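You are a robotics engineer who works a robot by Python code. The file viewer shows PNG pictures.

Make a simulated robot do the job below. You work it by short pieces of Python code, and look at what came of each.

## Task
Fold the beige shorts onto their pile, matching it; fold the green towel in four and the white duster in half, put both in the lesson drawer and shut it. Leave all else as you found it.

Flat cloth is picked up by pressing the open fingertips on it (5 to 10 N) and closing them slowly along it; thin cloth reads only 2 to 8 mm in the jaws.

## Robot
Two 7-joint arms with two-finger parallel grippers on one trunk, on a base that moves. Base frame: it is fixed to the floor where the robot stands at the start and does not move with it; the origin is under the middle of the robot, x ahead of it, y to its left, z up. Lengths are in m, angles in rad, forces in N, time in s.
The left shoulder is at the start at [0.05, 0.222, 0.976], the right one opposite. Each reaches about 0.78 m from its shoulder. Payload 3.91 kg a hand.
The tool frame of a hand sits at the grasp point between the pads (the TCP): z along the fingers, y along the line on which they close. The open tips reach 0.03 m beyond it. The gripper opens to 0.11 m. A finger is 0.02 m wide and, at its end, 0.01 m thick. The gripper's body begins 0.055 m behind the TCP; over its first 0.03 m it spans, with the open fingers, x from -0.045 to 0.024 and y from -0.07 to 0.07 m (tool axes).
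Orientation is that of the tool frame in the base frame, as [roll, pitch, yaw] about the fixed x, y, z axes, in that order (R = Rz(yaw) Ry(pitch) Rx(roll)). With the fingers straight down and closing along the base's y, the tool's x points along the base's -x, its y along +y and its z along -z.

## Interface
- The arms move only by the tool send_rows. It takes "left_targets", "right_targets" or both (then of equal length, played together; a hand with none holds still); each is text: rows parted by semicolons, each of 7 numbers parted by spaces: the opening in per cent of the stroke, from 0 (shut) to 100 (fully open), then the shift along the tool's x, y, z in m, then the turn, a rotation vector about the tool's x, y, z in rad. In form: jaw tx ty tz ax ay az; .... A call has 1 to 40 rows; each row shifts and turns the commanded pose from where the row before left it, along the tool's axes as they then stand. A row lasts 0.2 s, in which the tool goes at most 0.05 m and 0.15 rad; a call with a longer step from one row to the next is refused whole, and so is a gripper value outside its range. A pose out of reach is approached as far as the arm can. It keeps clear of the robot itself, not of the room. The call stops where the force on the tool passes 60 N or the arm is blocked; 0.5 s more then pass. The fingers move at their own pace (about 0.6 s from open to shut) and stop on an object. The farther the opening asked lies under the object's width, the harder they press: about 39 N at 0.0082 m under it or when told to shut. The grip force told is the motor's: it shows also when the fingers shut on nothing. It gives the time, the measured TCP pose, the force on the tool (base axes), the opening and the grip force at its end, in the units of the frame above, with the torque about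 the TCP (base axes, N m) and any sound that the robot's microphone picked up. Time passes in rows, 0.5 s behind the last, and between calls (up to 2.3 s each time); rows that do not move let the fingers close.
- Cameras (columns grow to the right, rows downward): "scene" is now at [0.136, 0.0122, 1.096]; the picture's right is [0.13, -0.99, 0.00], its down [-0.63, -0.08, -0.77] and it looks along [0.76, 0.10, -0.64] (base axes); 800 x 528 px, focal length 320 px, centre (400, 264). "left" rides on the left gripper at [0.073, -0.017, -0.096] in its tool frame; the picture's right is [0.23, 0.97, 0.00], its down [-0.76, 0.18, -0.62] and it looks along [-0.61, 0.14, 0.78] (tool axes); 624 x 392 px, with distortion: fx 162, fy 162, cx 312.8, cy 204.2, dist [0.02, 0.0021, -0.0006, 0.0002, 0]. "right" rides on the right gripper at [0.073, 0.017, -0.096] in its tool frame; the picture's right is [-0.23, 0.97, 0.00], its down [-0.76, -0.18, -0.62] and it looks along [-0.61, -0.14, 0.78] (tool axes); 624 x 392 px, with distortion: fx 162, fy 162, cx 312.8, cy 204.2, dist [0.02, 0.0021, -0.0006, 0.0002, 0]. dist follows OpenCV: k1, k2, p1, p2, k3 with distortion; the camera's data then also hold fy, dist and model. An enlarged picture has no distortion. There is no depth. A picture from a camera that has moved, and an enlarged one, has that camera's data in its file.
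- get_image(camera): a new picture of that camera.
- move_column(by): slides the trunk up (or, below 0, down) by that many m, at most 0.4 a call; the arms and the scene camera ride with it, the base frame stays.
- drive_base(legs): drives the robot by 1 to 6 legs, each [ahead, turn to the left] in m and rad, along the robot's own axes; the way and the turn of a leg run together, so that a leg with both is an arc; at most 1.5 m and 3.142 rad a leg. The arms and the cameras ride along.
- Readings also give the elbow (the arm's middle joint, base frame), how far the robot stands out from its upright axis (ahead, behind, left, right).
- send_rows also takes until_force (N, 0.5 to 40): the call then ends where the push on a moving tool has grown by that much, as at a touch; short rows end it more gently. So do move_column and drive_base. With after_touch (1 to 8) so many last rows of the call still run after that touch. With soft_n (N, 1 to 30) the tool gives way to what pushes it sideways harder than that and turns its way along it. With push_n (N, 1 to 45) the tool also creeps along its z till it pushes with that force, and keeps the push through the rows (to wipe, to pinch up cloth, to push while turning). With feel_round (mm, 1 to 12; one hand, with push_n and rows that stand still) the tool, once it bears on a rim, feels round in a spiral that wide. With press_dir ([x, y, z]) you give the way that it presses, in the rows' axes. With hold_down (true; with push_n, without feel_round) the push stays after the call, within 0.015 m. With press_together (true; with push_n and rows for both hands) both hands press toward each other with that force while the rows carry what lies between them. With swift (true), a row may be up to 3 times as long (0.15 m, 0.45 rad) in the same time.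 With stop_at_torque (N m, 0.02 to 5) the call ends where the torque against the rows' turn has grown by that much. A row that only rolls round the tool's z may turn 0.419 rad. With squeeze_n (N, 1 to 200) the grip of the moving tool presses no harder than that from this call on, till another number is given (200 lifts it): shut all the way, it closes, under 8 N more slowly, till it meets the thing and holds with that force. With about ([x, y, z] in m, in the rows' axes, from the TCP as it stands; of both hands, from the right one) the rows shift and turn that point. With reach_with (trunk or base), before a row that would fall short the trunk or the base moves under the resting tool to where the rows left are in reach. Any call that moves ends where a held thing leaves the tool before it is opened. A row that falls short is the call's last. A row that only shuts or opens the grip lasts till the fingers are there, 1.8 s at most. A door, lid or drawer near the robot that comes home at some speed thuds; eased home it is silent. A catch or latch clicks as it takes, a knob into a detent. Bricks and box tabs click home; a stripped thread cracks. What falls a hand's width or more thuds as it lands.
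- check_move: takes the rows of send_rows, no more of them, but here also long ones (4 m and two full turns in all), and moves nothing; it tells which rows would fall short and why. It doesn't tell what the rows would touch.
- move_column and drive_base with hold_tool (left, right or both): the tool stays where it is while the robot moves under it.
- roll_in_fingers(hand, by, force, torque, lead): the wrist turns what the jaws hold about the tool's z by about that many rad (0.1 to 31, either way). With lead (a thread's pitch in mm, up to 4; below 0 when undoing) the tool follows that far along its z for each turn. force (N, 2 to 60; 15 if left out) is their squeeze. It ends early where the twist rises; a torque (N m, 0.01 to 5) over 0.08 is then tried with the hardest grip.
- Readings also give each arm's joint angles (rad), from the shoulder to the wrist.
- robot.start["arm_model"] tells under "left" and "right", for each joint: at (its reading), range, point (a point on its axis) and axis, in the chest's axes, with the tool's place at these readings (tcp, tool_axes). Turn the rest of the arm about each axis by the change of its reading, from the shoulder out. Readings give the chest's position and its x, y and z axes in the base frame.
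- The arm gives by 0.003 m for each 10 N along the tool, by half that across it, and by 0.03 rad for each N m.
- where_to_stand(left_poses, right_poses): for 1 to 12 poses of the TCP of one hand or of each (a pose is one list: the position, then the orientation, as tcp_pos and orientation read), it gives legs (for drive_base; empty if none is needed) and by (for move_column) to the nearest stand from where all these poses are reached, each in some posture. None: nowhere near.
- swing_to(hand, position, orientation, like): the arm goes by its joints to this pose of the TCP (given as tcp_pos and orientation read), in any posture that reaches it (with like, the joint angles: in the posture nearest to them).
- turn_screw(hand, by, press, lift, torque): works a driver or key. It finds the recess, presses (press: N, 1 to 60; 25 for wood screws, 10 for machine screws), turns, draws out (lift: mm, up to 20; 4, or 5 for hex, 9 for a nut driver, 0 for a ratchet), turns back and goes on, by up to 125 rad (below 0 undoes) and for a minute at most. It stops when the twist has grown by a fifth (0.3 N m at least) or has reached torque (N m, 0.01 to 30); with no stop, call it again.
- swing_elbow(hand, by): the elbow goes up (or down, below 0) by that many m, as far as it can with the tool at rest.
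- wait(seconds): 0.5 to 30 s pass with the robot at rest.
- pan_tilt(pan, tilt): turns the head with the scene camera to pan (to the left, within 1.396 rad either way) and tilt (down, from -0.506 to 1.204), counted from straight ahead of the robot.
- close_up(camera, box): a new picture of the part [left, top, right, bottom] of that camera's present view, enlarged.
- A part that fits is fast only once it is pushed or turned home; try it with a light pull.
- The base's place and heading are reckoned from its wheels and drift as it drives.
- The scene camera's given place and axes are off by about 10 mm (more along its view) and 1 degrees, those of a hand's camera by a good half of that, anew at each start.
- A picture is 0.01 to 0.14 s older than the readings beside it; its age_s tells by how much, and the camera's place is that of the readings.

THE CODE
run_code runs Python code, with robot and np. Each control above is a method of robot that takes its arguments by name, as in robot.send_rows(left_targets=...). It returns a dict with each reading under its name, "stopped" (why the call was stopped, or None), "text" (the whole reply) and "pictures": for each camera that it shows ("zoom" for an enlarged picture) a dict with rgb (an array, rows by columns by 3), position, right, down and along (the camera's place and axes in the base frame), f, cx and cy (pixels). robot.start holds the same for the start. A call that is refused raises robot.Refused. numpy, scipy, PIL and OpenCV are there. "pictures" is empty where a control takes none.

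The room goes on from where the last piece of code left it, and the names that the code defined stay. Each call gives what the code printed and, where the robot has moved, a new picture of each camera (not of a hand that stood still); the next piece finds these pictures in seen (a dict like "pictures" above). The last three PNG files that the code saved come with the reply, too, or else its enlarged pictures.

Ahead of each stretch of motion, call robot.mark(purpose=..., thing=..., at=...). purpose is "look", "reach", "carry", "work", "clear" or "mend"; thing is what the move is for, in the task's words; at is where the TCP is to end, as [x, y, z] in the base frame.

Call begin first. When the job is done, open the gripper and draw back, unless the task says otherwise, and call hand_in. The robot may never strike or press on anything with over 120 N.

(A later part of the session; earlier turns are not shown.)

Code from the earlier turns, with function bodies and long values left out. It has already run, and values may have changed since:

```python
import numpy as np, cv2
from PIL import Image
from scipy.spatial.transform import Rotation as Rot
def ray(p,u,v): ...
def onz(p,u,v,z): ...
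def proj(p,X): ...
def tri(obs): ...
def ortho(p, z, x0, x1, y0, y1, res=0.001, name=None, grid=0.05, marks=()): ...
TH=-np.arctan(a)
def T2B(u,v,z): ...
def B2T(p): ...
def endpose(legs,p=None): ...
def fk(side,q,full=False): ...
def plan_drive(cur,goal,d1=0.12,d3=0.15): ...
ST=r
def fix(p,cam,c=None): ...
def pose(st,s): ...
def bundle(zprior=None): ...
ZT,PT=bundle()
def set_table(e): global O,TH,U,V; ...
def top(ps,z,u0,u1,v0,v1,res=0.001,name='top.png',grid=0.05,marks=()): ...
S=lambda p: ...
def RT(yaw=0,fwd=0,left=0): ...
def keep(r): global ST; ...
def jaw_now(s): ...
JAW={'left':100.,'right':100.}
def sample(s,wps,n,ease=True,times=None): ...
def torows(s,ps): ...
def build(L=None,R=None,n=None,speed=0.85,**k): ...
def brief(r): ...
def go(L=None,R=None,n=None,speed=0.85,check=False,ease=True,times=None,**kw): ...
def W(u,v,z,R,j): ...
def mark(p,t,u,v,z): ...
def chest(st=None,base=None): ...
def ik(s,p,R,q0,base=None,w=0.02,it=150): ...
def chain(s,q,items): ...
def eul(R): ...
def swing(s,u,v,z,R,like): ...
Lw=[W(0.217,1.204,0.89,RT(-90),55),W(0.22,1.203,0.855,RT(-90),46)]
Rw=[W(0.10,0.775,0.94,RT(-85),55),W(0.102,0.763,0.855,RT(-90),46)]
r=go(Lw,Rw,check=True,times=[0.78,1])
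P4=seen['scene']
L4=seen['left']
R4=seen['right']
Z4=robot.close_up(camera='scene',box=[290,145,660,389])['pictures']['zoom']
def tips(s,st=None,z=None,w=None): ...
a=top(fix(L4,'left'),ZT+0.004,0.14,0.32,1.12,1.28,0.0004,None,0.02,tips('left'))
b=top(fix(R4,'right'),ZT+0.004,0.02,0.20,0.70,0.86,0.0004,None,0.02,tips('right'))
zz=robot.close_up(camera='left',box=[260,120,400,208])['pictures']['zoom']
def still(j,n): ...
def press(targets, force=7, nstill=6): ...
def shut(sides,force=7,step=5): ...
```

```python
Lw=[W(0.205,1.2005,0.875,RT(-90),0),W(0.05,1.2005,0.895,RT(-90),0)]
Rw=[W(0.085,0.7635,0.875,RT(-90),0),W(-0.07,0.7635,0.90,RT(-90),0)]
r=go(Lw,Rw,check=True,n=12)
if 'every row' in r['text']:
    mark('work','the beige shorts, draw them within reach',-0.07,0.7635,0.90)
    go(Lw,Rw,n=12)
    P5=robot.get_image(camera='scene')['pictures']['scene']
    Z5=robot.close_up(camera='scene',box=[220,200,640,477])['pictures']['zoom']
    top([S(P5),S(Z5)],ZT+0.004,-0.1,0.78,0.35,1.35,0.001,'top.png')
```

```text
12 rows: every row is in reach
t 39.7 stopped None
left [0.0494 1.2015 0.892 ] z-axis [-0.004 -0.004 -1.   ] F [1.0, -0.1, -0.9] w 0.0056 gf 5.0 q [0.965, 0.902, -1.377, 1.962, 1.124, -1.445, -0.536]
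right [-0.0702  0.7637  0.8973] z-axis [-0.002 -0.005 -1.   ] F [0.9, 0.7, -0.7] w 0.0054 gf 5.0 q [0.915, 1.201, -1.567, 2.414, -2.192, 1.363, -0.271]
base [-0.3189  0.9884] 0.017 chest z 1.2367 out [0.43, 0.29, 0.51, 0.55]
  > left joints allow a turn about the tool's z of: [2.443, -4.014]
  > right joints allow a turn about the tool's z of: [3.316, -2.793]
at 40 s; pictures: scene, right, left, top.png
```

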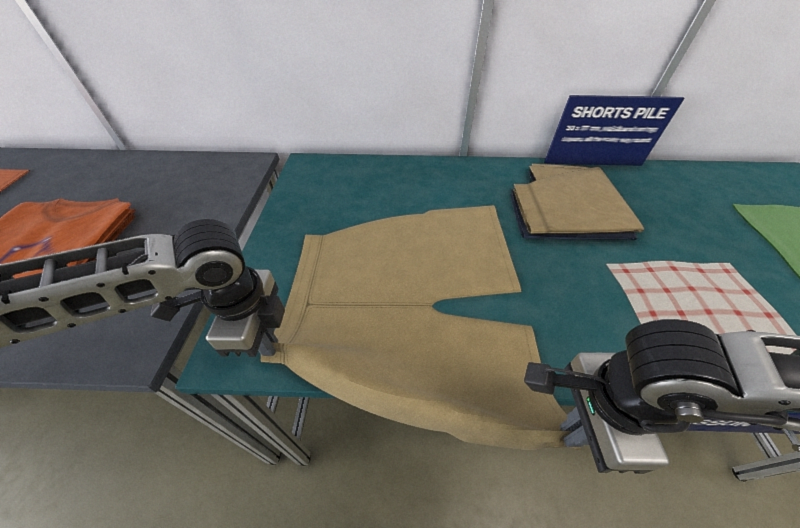

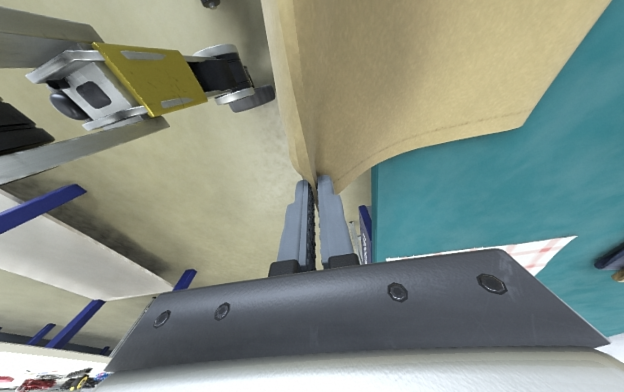

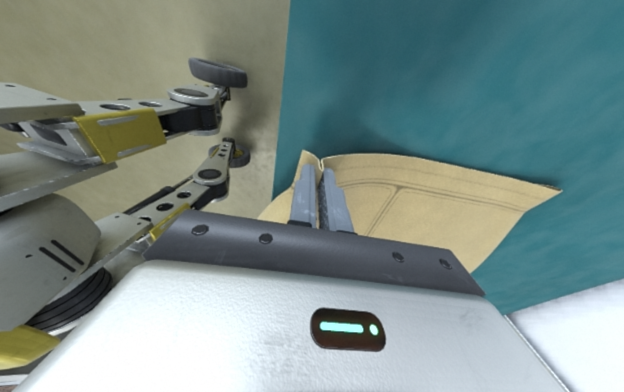

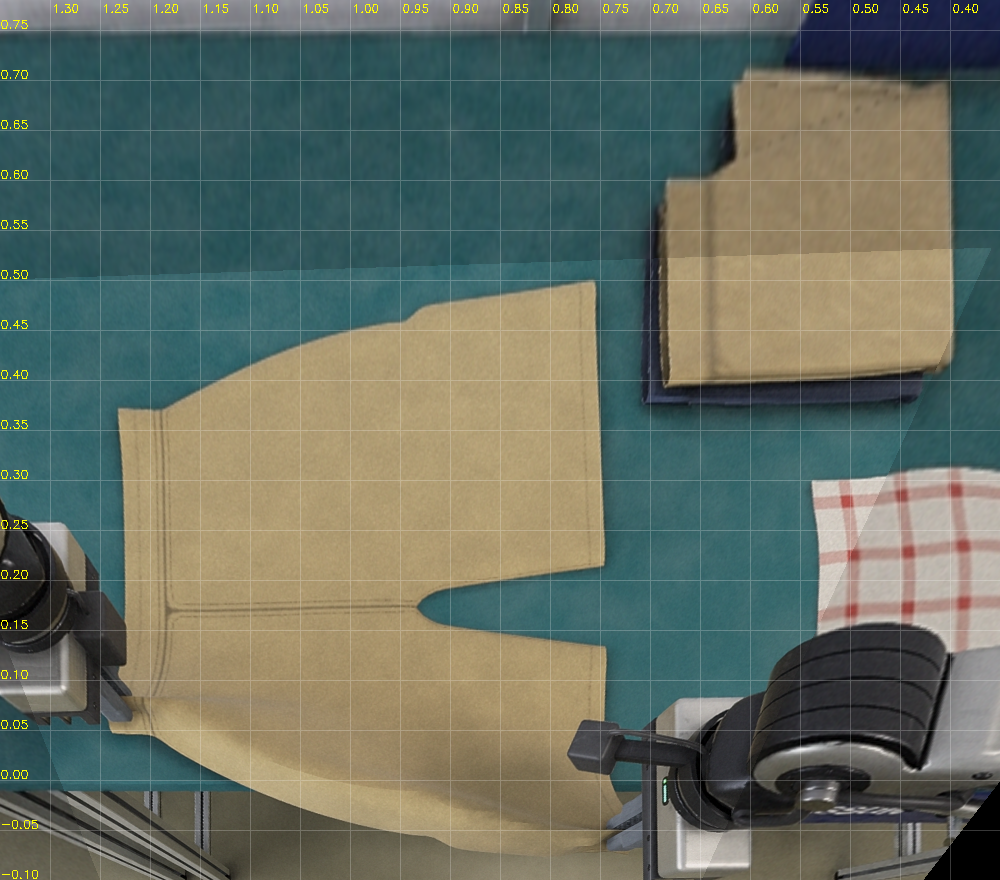

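```python
def wts(L=None,R=None):
    kw={}
    if L: kw['left_poses']=[[float(x) for x in T2B(*p[:3])]+eul(p[3]) for p in L]
    if R: kw['right_poses']=[[float(x) for x in T2B(*p[:3])]+eul(p[3]) for p in R]
    r=robot.where_to_stand(**kw)
    if r['legs'] is None: return None
    x,y,h=endpose(r['legs'],ST['robot x, y, heading']);return np.round(B2T([x,y,0])[:2],3),round(np.degrees(h-TH),1),round(ST['chest position'][2]+r['by'],2)
for u in (0.38,0.41,0.43,0.45,0.47,0.49):
  for z in (0.85,1.05):
    print(u,z,wts([(u,1.21,z,RT(-90))],[(u,0.77,z,RT(-90))]))
for u in (0.44,0.48,0.52,0.56): print('skew',u,wts([(u-0.125,1.21,0.85,RT(-90))],[(u,0.77,0.85,RT(-90))]))
for u in (0.56,0.6,0.63,0.66):
  for f in (20,35,50):
    print('pile',u,f,wts([(u,0.45,0.88,RT(0,f))],[(0.43,0.45,0.88,RT(0,f))]),wts([(0.43,0.45,0.88,RT(0,f))],[(u,0.45,0.88,RT(0,f))]))
```

```text
0.38 0.85 (array([-0.169,  0.991]), np.float64(1.0), 1.04)
0.38 1.05 (array([-0.169,  0.991]), np.float64(1.0), 1.24)
0.41 0.85 (array([-0.169,  0.991]), np.float64(1.0), 1.04)
0.41 1.05 (array([-0.169,  0.991]), np.float64(1.0), 1.24)
0.43 0.85 (array([-0.169,  0.991]), np.float64(1.0), 1.04)
0.43 1.05 (array([-0.169,  0.991]), np.float64(1.0), 1.24)
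0.45 0.85 None
0.45 1.05 None
0.47 0.85 None
0.47 1.05 None
0.49 0.85 None
0.49 1.05 None
skew 0.44 (array([-0.169,  0.991]), np.float64(16.0), 1.04)
skew 0.48 (array([-0.169,  0.991]), np.float64(16.0), 1.04)
skew 0.52 None
skew 0.56 None
pile 0.56 20 None None
pile 0.56 35 None None
pile 0.56 50 (array([-0.16 ,  0.466]), np.float64(-14.1), 0.94) (array([-0.162,  0.541]), np.float64(1.0), 0.94)
pile 0.6 20 None None
pile 0.6 35 None None
pile 0.6 50 (array([-0.159,  0.391]), np.float64(-14.0), 0.94) None
pile 0.63 20 None None
pile 0.63 35 None None
pile 0.63 50 None None
pile 0.66 20 None None
pile 0.66 35 None None
pile 0.66 50 None None
at 40 s; pictures: scene
```

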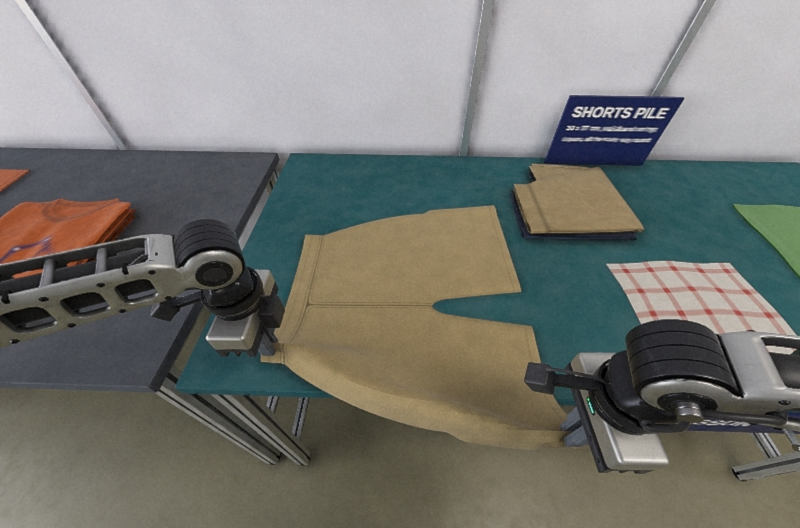

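```python
ZT=0.802
def arc(su,Rr,v0,v1,ths,Rf,j=0,z0=0.012,ex=1.5):
    out=[]
    for th in ths:
        c,s_=np.cos(np.radians(th)),np.sin(np.radians(th));k=(abs(c)**ex+abs(s_)**ex)**(-1/ex)
        R=Rf(th);tip=T2B(su+Rr*k*c,v0+(v1-v0)*(180-th)/180,ZT+max(z0,Rr*k*s_))
        out.append((tip-0.03*R[:,2],R,j))
    return out
ths=[140,115,90]
Lw=arc(0.168,0.131,1.2005,1.209,ths,lambda t:RT(-90));Rw=arc(0.176,0.250,0.7635,0.775,ths,lambda t:RT(-90))
r=go(Lw,Rw,check=True,n=12,times=[1,2,3])
if 'every row' in r['text']:
    mark('work','the beige shorts, fold leg on leg',0.176,0.77,1.08)
    go(Lw,Rw,n=12,times=[1,2,3])
    r=keep(robot.drive_base(legs=[[0.148,0.17]],hold_tool='both'));brief(r)
```

```text
12 rows: every row is in reach
t 42.9 stopped None
left [0.1678 1.2046 0.9631] z-axis [ 0.002  0.004 -1.   ] F [0.1, -1.3, -0.2] w 0.0056 gf 4.4 q [1.204, 0.695, -1.306, 1.534, 1.288, -1.585, -0.787]
right [0.1767 0.7687 1.0814] z-axis [-0.006 -0.007 -1.   ] F [0.6, 0.4, -1.8] w 0.0054 gf 5.0 q [1.461, 0.761, -1.295, 1.559, -1.655, 1.777, -0.777]
base [-0.3189  0.9884] 0.017 chest z 1.2363 out [0.55, 0.29, 0.47, 0.48]
  > left joints allow a turn about the tool's z of: [2.094, -4.014]
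  > right joints allow a turn about the tool's z of: [3.84, -2.094]
t 47.2 stopped None
left [0.1645 1.2031 0.9623] z-axis [ 0.     0.005 -1.   ] F [0.3, -1.8, -0.8] w 0.0056 gf 5.7 q [1.122, 0.7, -1.346, 2.021, 1.23, -1.655, -0.492]
right [0.1732 0.7677 1.0812] z-axis [-0.006  0.    -1.   ] F [0.5, 1.2, -0.5] w 0.0054 gf 4.6 q [1.34, 1.422, -1.18, 2.347, -1.475, 1.712, -0.454]
base [-0.1743  1.0049] 0.188 chest z 1.2363 out [0.43, 0.29, 0.46, 0.58]
at 48 s; pictures: scene, right, left
```

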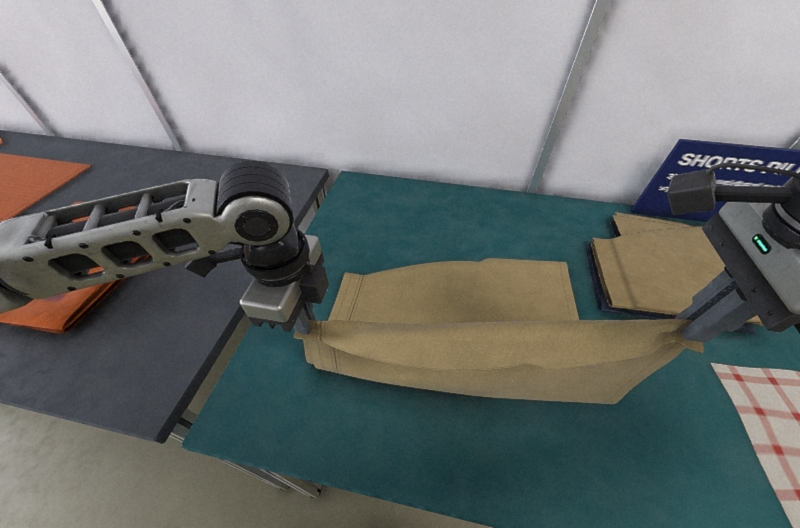

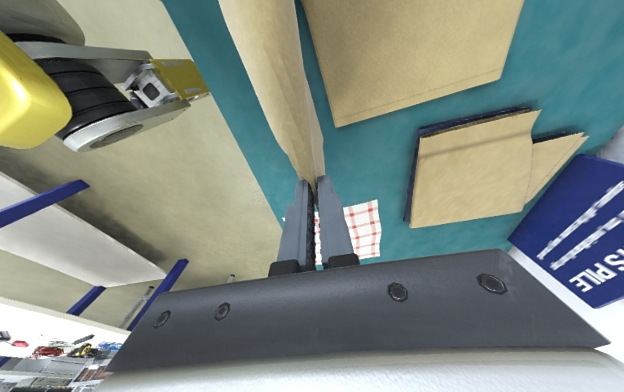

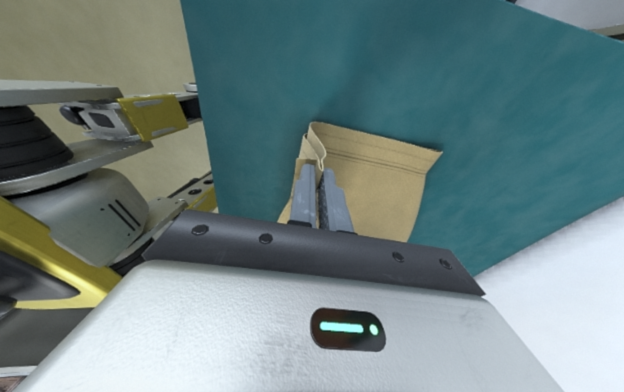

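```python
P6=seen['scene'];L6=seen['left'];R6=seen['right']
Z6=robot.close_up(camera='scene',box=[290,220,720,440])['pictures']['zoom']
Z6r=robot.close_up(camera='right',box=[300,0,610,240])['pictures']['zoom']
Z6l=robot.close_up(camera='left',box=[260,100,460,226])['pictures']['zoom']
Lc=lambda p:fix(p,'left');Rc=lambda p:fix(p,'right')
for n,p,u,v in [('waistF',S(P6),343,272),('hemF',S(P6),567,262),('waistF L',Lc(L6),442,152),('hemF R',Rc(R6),500,78),('inF R',Rc(R6),336,127),('edge',S(P6),183,446),('edge',S(P6),490,527)]:
    print(n,B2T(onz(p,u,v,ZT+0.005)))
a=top([S(P6)],ZT+0.005,0.0,0.76,0.35,1.3,0.0013,None)
b=top([Rc(R6),Rc(Z6r)],ZT+0.005,0.0,0.76,0.3,0.95,0.0013,None)
Image.fromarray(np.hstack([a,b])).save('top.png')
Image.fromarray(Z6['rgb']).save('z6.png');Image.fromarray(Z6r['rgb']).save('z6r.png')
```

```text
waistF [0.3691 1.2339 0.807 ]
hemF [0.4981 0.749  0.807 ]
waistF L [0.3696 1.2256 0.807 ]
hemF R [0.4955 0.7544 0.807 ]
inF R [0.2145 0.7469 0.807 ]
edge [-0.0012  1.3614  0.807 ]
edge [-0.0053  0.912   0.807 ]
at 48 s; pictures: top.png, z6.png, z6r.png
```

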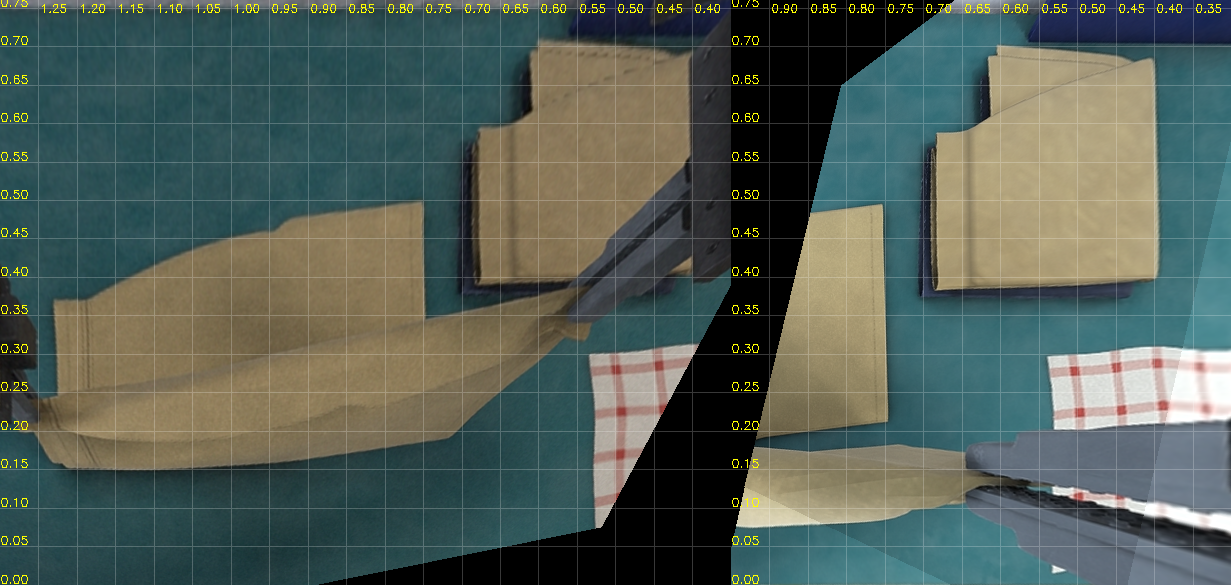

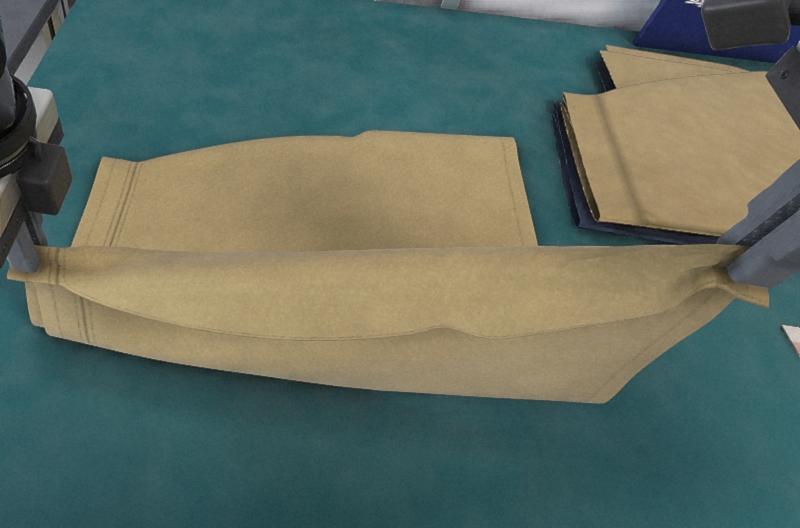

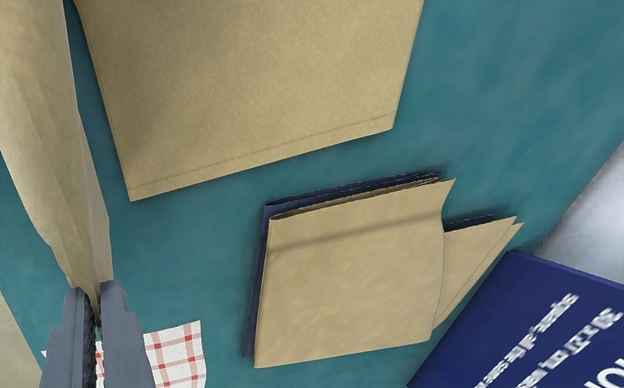

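```python
ths=[65,40,20,4]
Rf=lambda t:RT(-90,-6*(90-t)/86)
Lw=arc(0.166,0.139,1.2005,1.207,ths,Rf,z0=0.016,ex=1.7);Rw=arc(0.175,0.257,0.7635,0.7755,ths,Rf,z0=0.016,ex=1.7)
tm=[25,50,70,86]
r=go(Lw,Rw,check=True,n=15,times=tm)
if 'every row' in r['text']:
    mark('work','the beige shorts, fold leg on leg',0.433,0.775,0.85)
    go(Lw,Rw,n=15,times=tm)
    P7=robot.get_image(camera='scene')['pictures']['scene']
    Z7=robot.close_up(camera='scene',box=[280,200,680,440])['pictures']['zoom']
    top([S(P7),S(Z7)],ZT+0.008,0.05,0.6,0.6,1.35,0.001,'top.png');Image.fromarray(Z7['rgb']).save('z.png')
```

```text
15 rows: every row is in reach
t 51.9 stopped None
left [0.3071 1.2065 0.8479] z-axis [-0.104 -0.    -0.995] F [2.0, -1.2, 0.3] w 0.0056 gf 5.2 q [1.091, 0.251, -1.386, 0.981, 1.204, -1.454, -1.035]
right [0.4331 0.7765 0.8499] z-axis [-0.101 -0.002 -0.995] F [0.8, -0.8, 0.8] w 0.0054 gf 4.8 q [1.143, 0.483, -1.332, 0.569, -1.78, 1.372, -1.311]
base [-0.1743  1.0049] 0.188 chest z 1.2363 out [0.62, 0.29, 0.35, 0.4]
  > left joints allow a turn about the tool's z of: [1.92, -4.189]
  > right joints allow a turn about the tool's z of: [4.363, -1.571]
at 52 s; pictures: scene, right, left, top.png, z.png
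```

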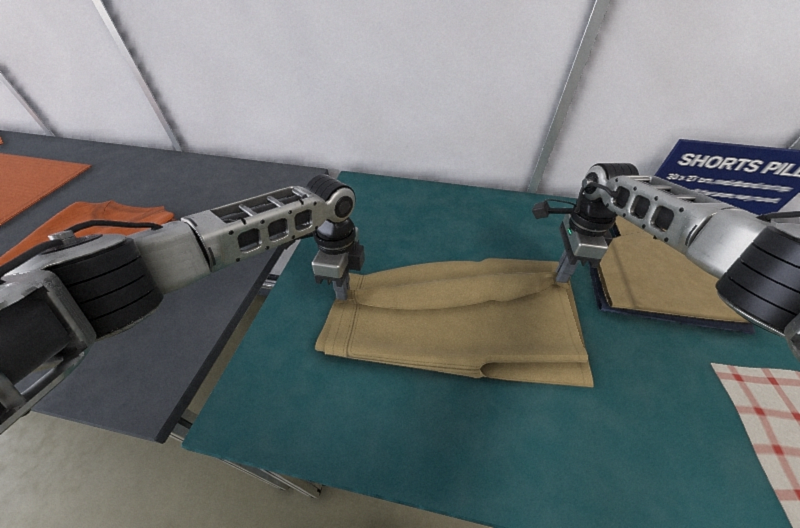

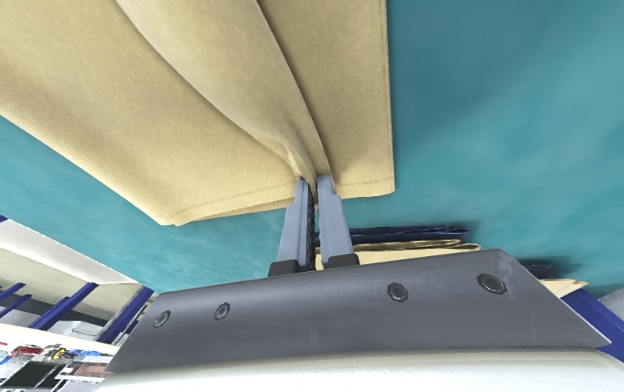

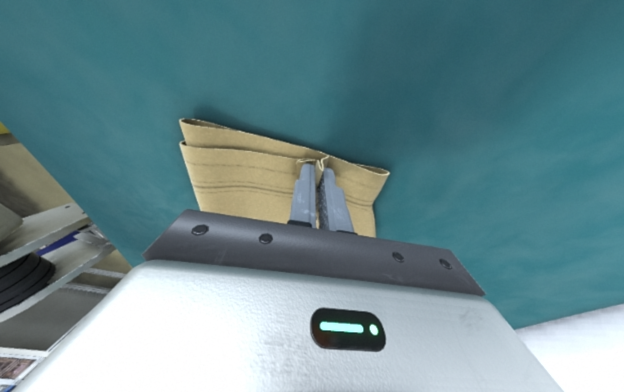

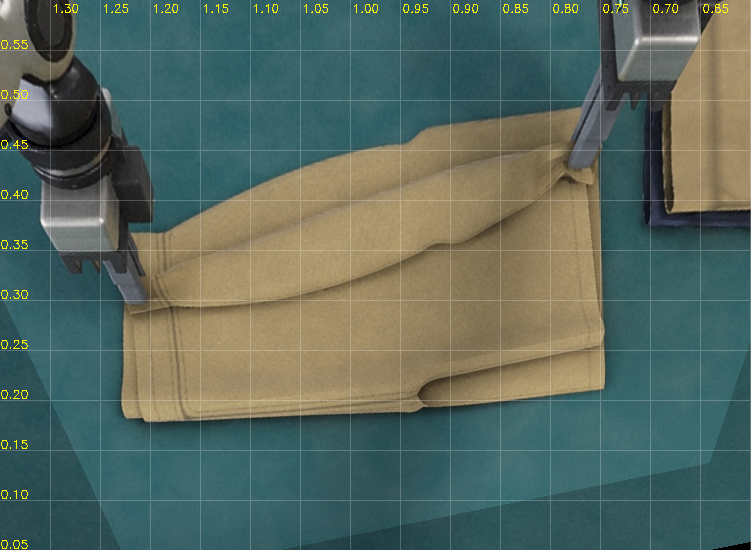

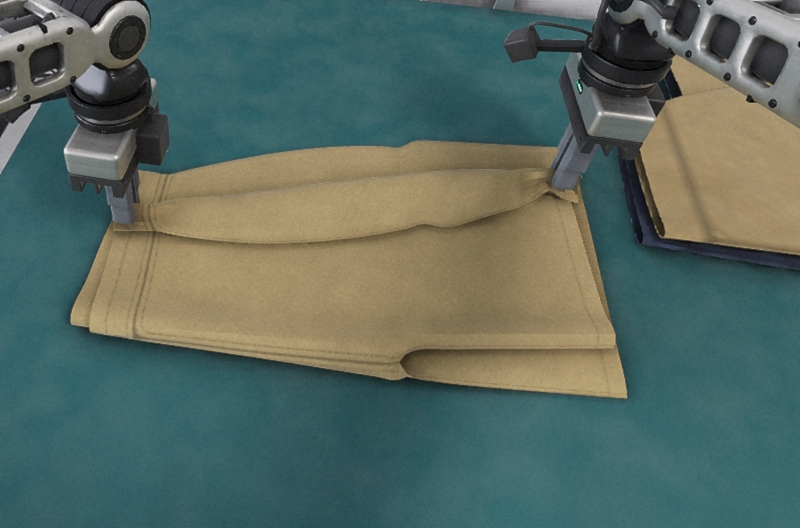

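```python
L7=seen['left'];R7=seen['right']
a=robot.close_up(camera='left',box=[270,130,400,212])['pictures']['zoom']
b=robot.close_up(camera='left',box=[160,100,290,182])['pictures']['zoom']
c=robot.close_up(camera='right',box=[130,130,330,256])['pictures']['zoom']
d=robot.close_up(camera='right',box=[250,120,410,220])['pictures']['zoom']
Image.fromarray(np.vstack([np.hstack([b['rgb'],a['rgb']]),np.hstack([c['rgb'],d['rgb']])])).save('hands.png')
e_=robot.close_up(camera='scene',box=[465,315,615,414])['pictures']['zoom'];Image.fromarray(e_['rgb']).save('z.png')
Z7b=e_;Z7c=c
```

```text
at 52 s; pictures: hands.png, z.png
```

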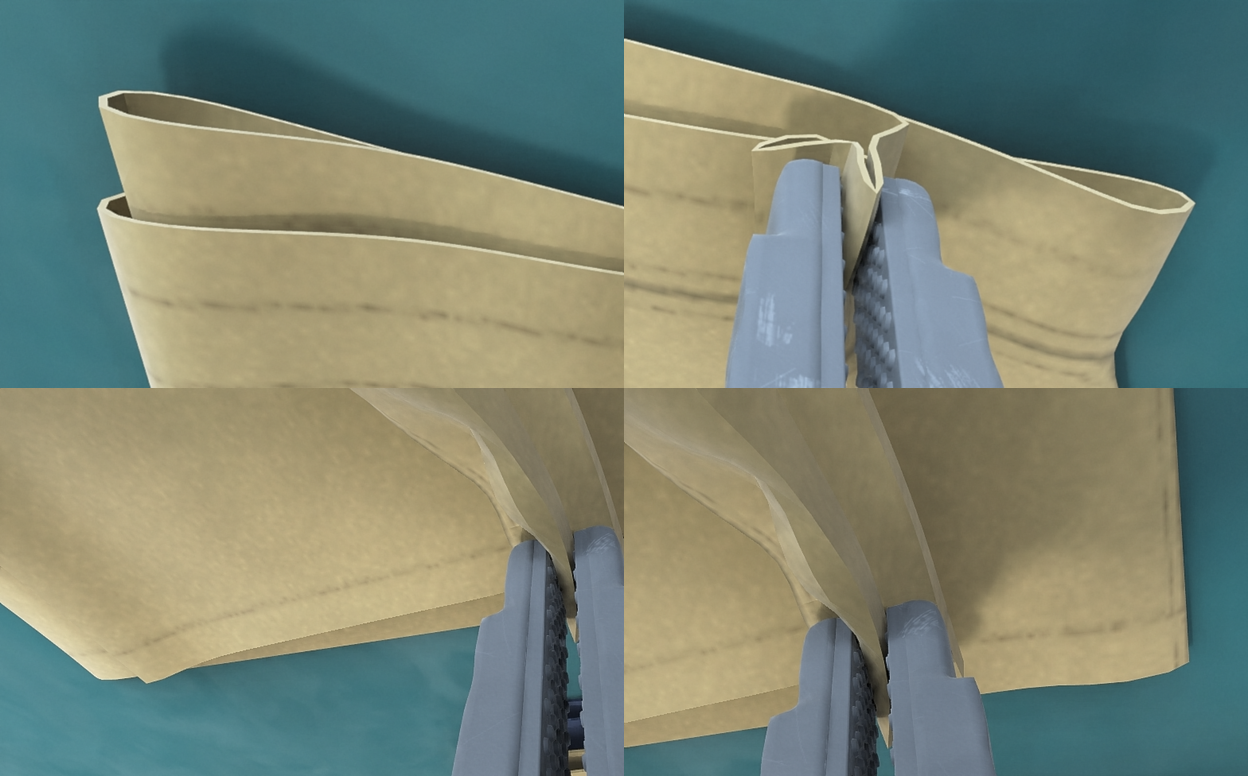

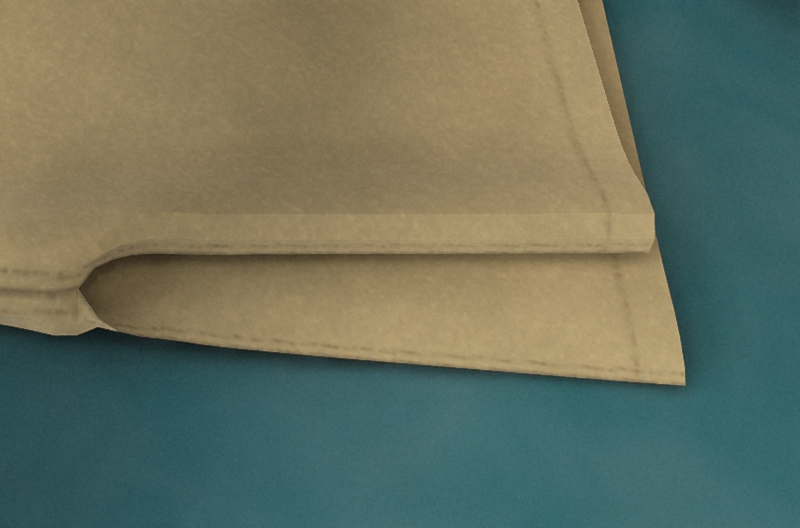

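```python
print(tri([(S(Z7b),650,250),(Rc(Z7c),97,290)]));print(B2T(tri([(S(Z7b),650,250),(Rc(Z7c),97,290)])[0]),B2T(tri([(S(Z7b),655,213),(Rc(Z7c),148,293)])[0]))
Lw=[W(0.315,1.2065,0.850,RT(-90,-2),25),W(0.325,1.2065,0.856,RT(-90,0),30),W(0.33,1.2065,0.90,RT(-90,0),35),W(0.31,1.21,0.96,RT(-90,0),45)]
Rw=[W(0.441,0.7765,0.852,RT(-90,-2),25),W(0.451,0.7765,0.858,RT(-90,0),30),W(0.456,0.7765,0.90,RT(-90,0),35),W(0.43,0.775,0.96,RT(-90,0),45)]
tm=[3,5,7,10]
r=go(Lw,Rw,check=True,n=10,times=tm,ease=False)
if 'every row' in r['text']:
    mark('clear','the beige shorts',0.43,0.775,0.96)
    go(Lw,Rw,n=10,times=tm,ease=False)
    P8=robot.get_image(camera='scene')['pictures']['scene']
    Z8=robot.close_up(camera='scene',box=[280,200,680,440])['pictures']['zoom']
    top([S(P8),S(Z8)],ZT+0.008,0.05,0.6,0.6,1.35,0.001,'top.png');Image.fromarray(Z8['rgb']).save('z.png')
```

```text
(array([0.7948, 0.7824, 0.8247]), [array([-1.8,  0.3]), array([0.5, 1.3])])
[0.2473 0.7574 0.8247] [0.2628 0.7514 0.8218]
10 rows: every row is in reach
t 54.3 stopped None
left [0.3098 1.2107 0.9602] z-axis [ 0.002  0.002 -1.   ] F [1.3, -0.8, -0.8] w 0.0496 gf 0.0 q [1.237, 0.401, -1.325, 1.323, 1.244, -1.599, -0.878]
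right [0.4309 0.7734 0.9602] z-axis [-0.002  0.002 -1.   ] F [1.5, -1.0, -0.3] w 0.0494 gf 0.0 q [1.269, 0.742, -1.312, 1.07, -1.787, 1.511, -1.077]
base [-0.1743  1.0049] 0.188 chest z 1.2361 out [0.61, 0.29, 0.39, 0.47]
  > left joints allow a turn about the tool's z of: [2.094, -4.189]
  > right joints allow a turn about the tool's z of: [4.014, -1.92]
at 54 s; pictures: scene, right, left, top.png, z.png
```

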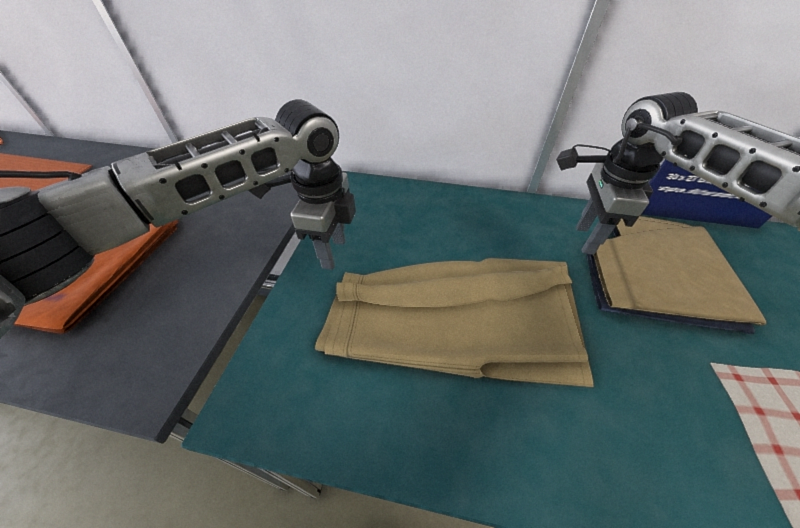

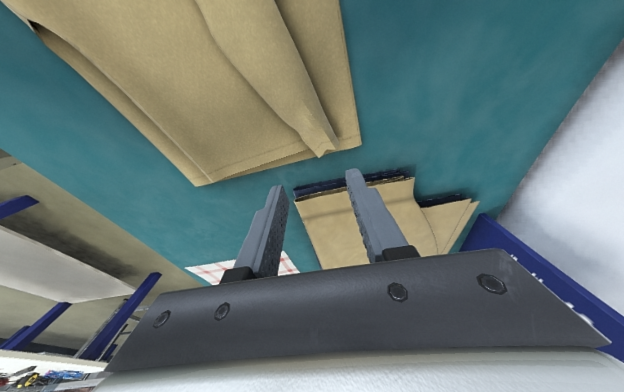

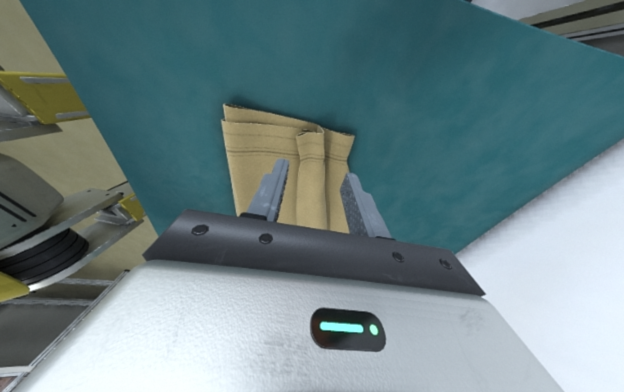

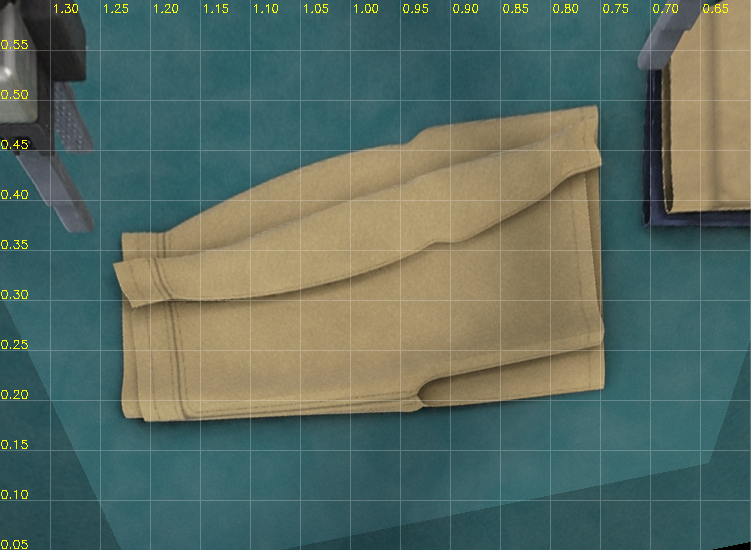

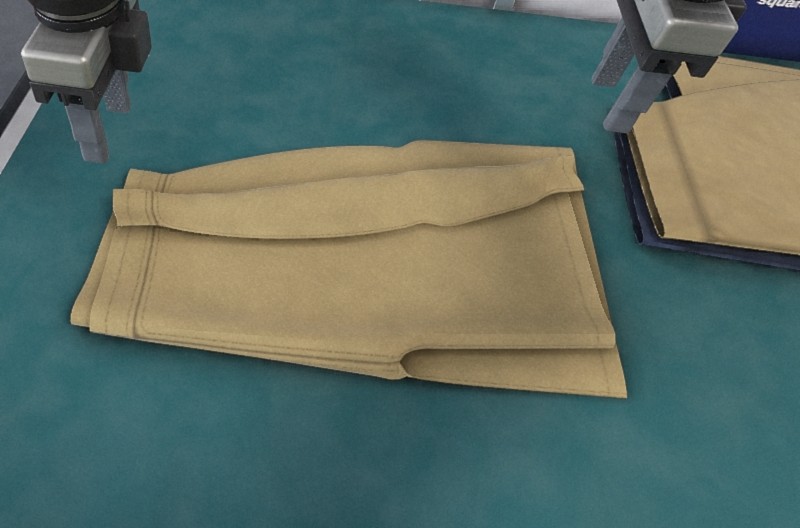

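```python
L8=seen['left'];R8=seen['right']
a=robot.close_up(camera='right',box=[130,0,400,170])['pictures']['zoom']
b=robot.close_up(camera='left',box=[210,90,370,191])['pictures']['zoom']
c=robot.close_up(camera='scene',box=[450,245,610,351])['pictures']['zoom']
d=robot.close_up(camera='scene',box=[300,255,460,361])['pictures']['zoom']
Z8r,Z8l,Z8a,Z8b=a,b,c,d
Image.fromarray(np.hstack([a['rgb'],b['rgb']])).save('hands.png');Image.fromarray(c['rgb']).save('z1.png');Image.fromarray(d['rgb']).save('z2.png')
```

```text
at 54 s; pictures: hands.png, z1.png, z2.png
```

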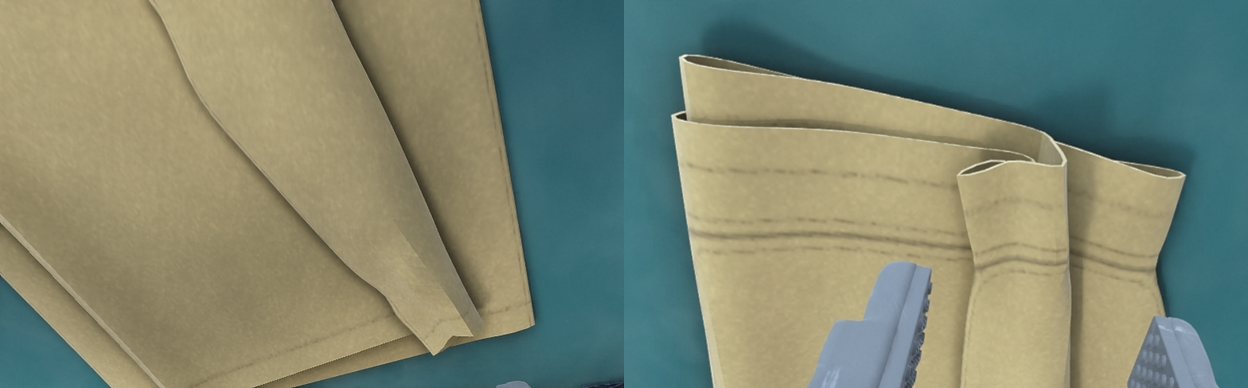

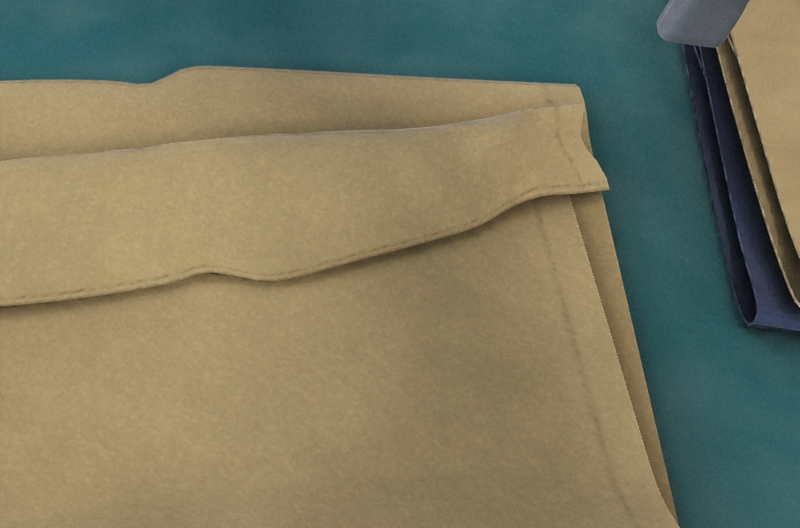

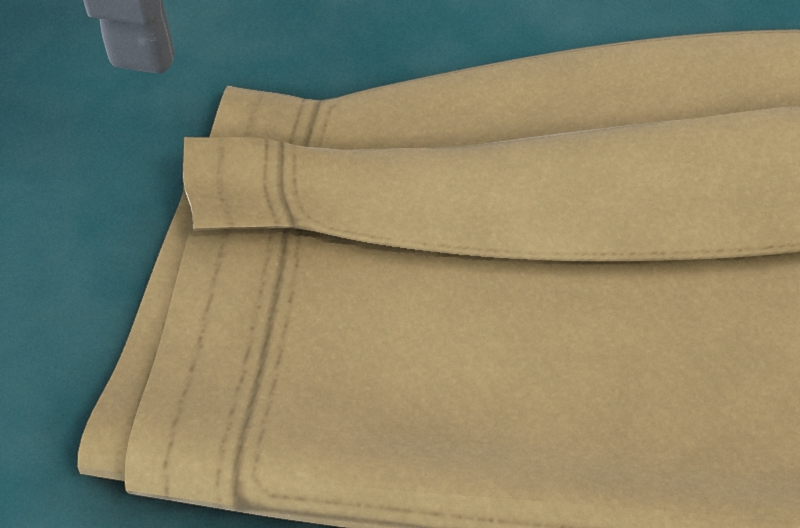

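```python
def t2(name,*obs):
    X,res=tri(list(obs));print(name,B2T(X),res);return B2T(X)
t2('flap hem corner',(S(Z8a),609,189),(Rc(Z8r),435,354))
t2('flap kink',(S(Z8a),530,197),(Rc(Z8r),385,294))
t2('flap step',(S(Z8a),275,281),(Rc(Z8r),190,80))
t2('far hem corner',(S(Z8a),580,86),(Rc(Z8r),535,325))
t2('flap waist corner',(S(Z8b),193,228),(Lc(Z8l),958-624,176))
t2('crease waist',(S(Z8b),184,138),(Lc(Z8l),1066-624,165))
t2('far waist',(S(Z8b),228,86),(Lc(Z8l),1185-624,177))
t2('spine inner',(S(Z8b),78,470),(Lc(Z8l),680-624,57))
t2('spine outer',(S(Z8b),125,488),(Lc(Z8l),672-624,117))
t2('band seam at flap',(S(Z8b),287,232),(Lc(Z8l),970-624,248))
print([B2T(onz(S(Z8b),u,v,0.815)) for u,v in ((400,250),(520,260),(640,261),(790,254))])
print([B2T(onz(S(Z8a),u,v,0.815)) for u,v in ((100,295),(210,273),(275,281),(400,250),(480,228))])
```

```text
flap hem corner [0.4336 0.7493 0.8112] [array([0.1, 0.1]), array([-0. , -0.2])]
flap kink [0.4134 0.7905 0.8214] [array([-8.1, -1.1]), array([0.3, 5.8])]
flap step [0.3552 0.8923 0.8151] [array([-6.2, -3.1]), array([1.4, 8.3])]
far hem corner [0.4978 0.7508 0.8058] [array([-0.7,  0.1]), array([-0. ,  0.3])]
flap waist corner [0.2849 1.2117 0.8241] [array([ 3.8, -2.3]), array([-2.7, -4.5])]
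crease waist [0.3205 1.2265 0.8332] [array([ 3.2, -2.2]), array([-2.5, -4.3])]
far waist [0.3687 1.2267 0.8097] [array([ 2.4, -2.2]), array([-2.1, -3.3])]
spine inner [0.1848 1.2237 0.8086] [array([ 4.5, -1.5]), array([-3.4, -5.1])]
spine outer [0.1808 1.204  0.8105] [array([ 4.6, -1.8]), array([-3.5, -4.8])]
band seam at flap [0.2957 1.1798 0.8127] [array([-1.6,  1.4]), array([1.1, 1.7])]
[array([0.2956, 1.1323, 0.815 ]), array([0.3004, 1.0847, 0.815 ]), array([0.3094, 1.0382, 0.815 ]), array([0.3246, 0.9804, 0.815 ])]
[array([0.3333, 0.9584, 0.815 ]), array([0.3529, 0.9156, 0.815 ]), array([0.3542, 0.8899, 0.815 ]), array([0.38  , 0.8397, 0.815 ]), array([0.3981, 0.8066, 0.815 ])]
at 54 s; pictures: none, as the robot has not moved
```

```python
RL,RR=RT(11),RT(-180+22)
Lw=[W(0.286,1.067,0.985,RL,100)];Rw=[W(0.358,0.850,0.985,RR,100)]
r=go(Lw,Rw,check=True)
if 'every row' in r['text']:
    mark('mend','the beige shorts, turned-back edge',0.358,0.85,0.865)
    go(Lw,Rw)
    r=keep(robot.move_column(by=-0.12));brief(r)
    P9=robot.get_image(camera='scene')['pictures']['scene'];L9=robot.get_image(camera='left')['pictures']['left'];R9=robot.get_image(camera='right')['pictures']['right']
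    a=top(Lc(L9),0.813,0.2,0.52,0.92,1.24,0.0006,None,0.02,tips('left'))
    b=top(Rc(R9),0.813,0.2,0.52,0.70,1.02,0.0006,None,0.02,tips('right'))
    Image.fromarray(np.hstack([a,b])).save('hands.png')
```

```text
18 rows: every row is in reach
t 58.3 stopped None
left [0.2857 1.0664 0.9856] z-axis [ 0.002  0.001 -1.   ] F [1.8, 1.3, -1.1] w 0.1096 gf 0.1 q [1.166, 0.063, -1.197, 1.316, 1.08, -1.775, 1.121]
right [0.3583 0.8509 0.9847] z-axis [-0.005 -0.    -1.   ] F [1.6, -0.8, -0.8] w 0.1084 gf 0.1 q [1.232, 0.787, -1.274, 1.517, -1.806, 1.613, 0.496]
base [-0.1743  1.0049] 0.188 chest z 1.2369 out [0.6, 0.29, 0.29, 0.49]
  > left joints allow a turn about the tool's z of: [4.189, -2.094]
  > right joints allow a turn about the tool's z of: [2.618, -3.491]
t 60.3 stopped None
left [0.2857 1.0666 0.8662] z-axis [ 0.002 -0.    -1.   ] F [1.1, -1.2, -0.1] w 0.1096 gf 0.1 q [1.171, 0.065, -1.201, 1.318, 1.087, -1.775, 1.121]
right [0.3582 0.8506 0.8653] z-axis [-0.003  0.    -1.   ] F [0.5, -0.1, -0.7] w 0.1084 gf 0.1 q [1.241, 0.791, -1.281, 1.52, -1.801, 1.611, 0.496]
base [-0.1743  1.0049] 0.188 chest z 1.1161 out [0.6, 0.29, 0.29, 0.49]
at 60 s; pictures: scene, right, left, hands.png
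```

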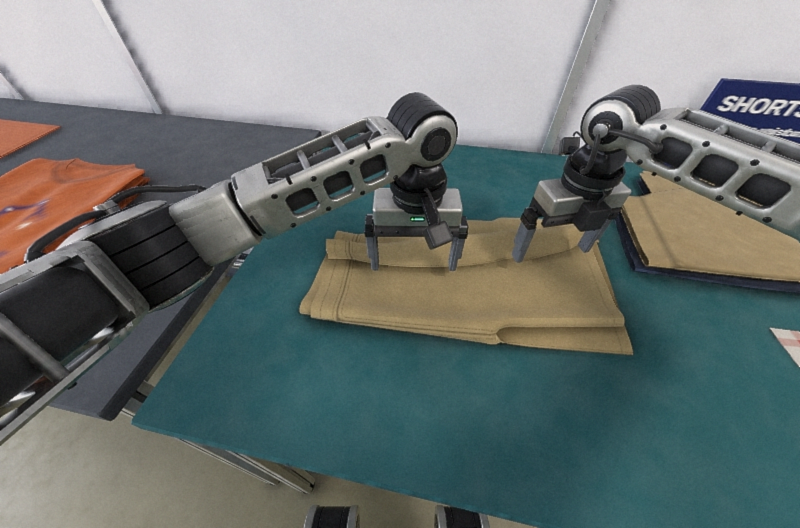

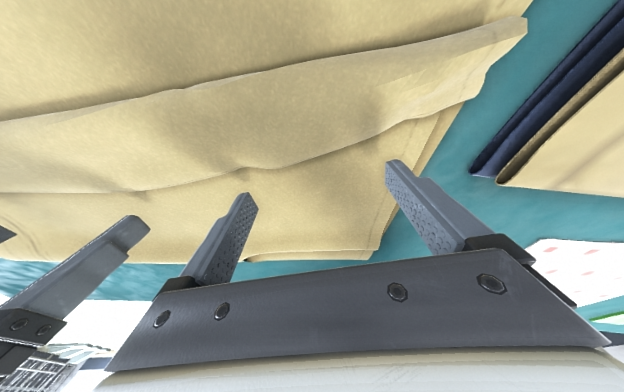

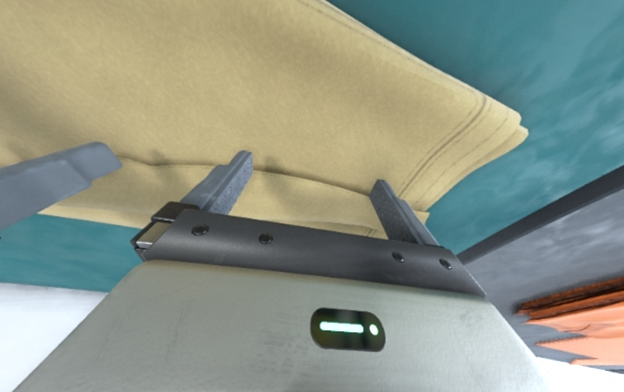

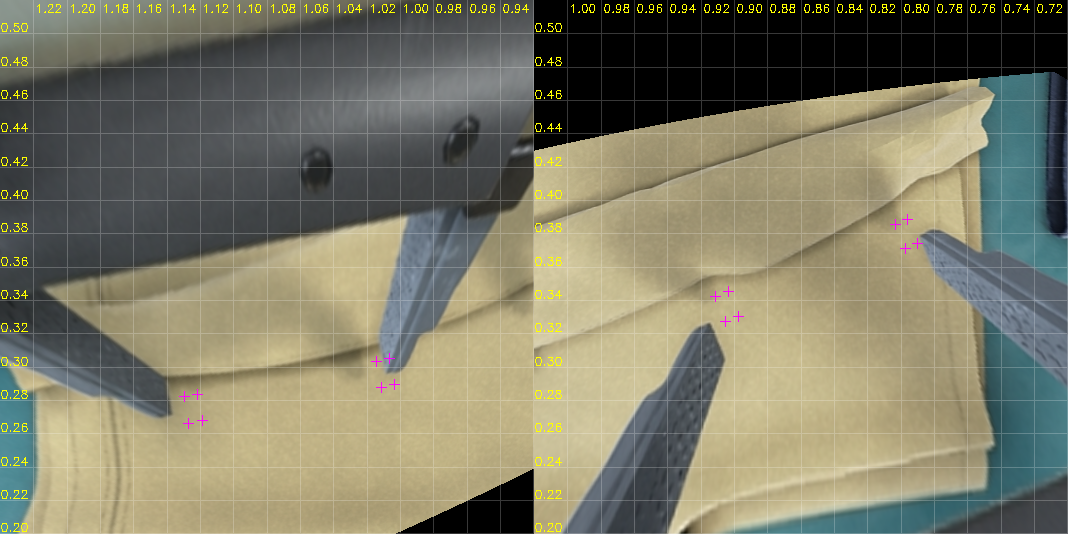

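```python
def TP(u,v,ztip,R,j): return (T2B(u,v,ztip)-0.03*R[:,2],R,j)
d=np.array([np.cos(np.radians(16)),np.sin(np.radians(16))])
l0=np.array([0.286,1.067]);r0=np.array([0.358,0.850])
zt=0.8085
Lw=[TP(*l0,zt+0.002,RL,100),TP(*(l0+0.006*d),zt,RL,100),TP(*(l0+0.06*d),zt,RL,100)]
Rw=[TP(*r0,zt+0.002,RR,100),TP(*(r0+0.006*d),zt,RR,100),TP(*(r0+0.055*d),zt,RR,100)]
mark('mend','the beige shorts, turned-back edge',0.41,0.865,0.839)
go(Lw,Rw,n=11,times=[3,5,11],ease=False)
Z=robot.close_up(camera='scene',box=[280,170,660,380])['pictures']['zoom']
```

```text
t 63.0 stopped None
left [0.3436 1.0838 0.838 ] z-axis [ 0. -0. -1.] F [0.5, -1.9, -2.5] w 0.1096 gf 0.1 q [1.208, -0.038, -1.199, 0.934, 1.052, -1.642, 0.887]
right [0.4106 0.866  0.8383] z-axis [ 0.004  0.002 -1.   ] F [-0.1, -0.4, 0.9] w 0.1084 gf 0.0 q [1.251, 0.613, -1.304, 1.183, -1.841, 1.541, 0.342]
base [-0.1743  1.0049] 0.188 chest z 1.1161 out [0.65, 0.29, 0.29, 0.45]
  > left joints allow a turn about the tool's z of: [3.84, -2.269]
  > right joints allow a turn about the tool's z of: [2.967, -3.316]
at 63 s; pictures: scene, right, left, 143_zoom.png
```

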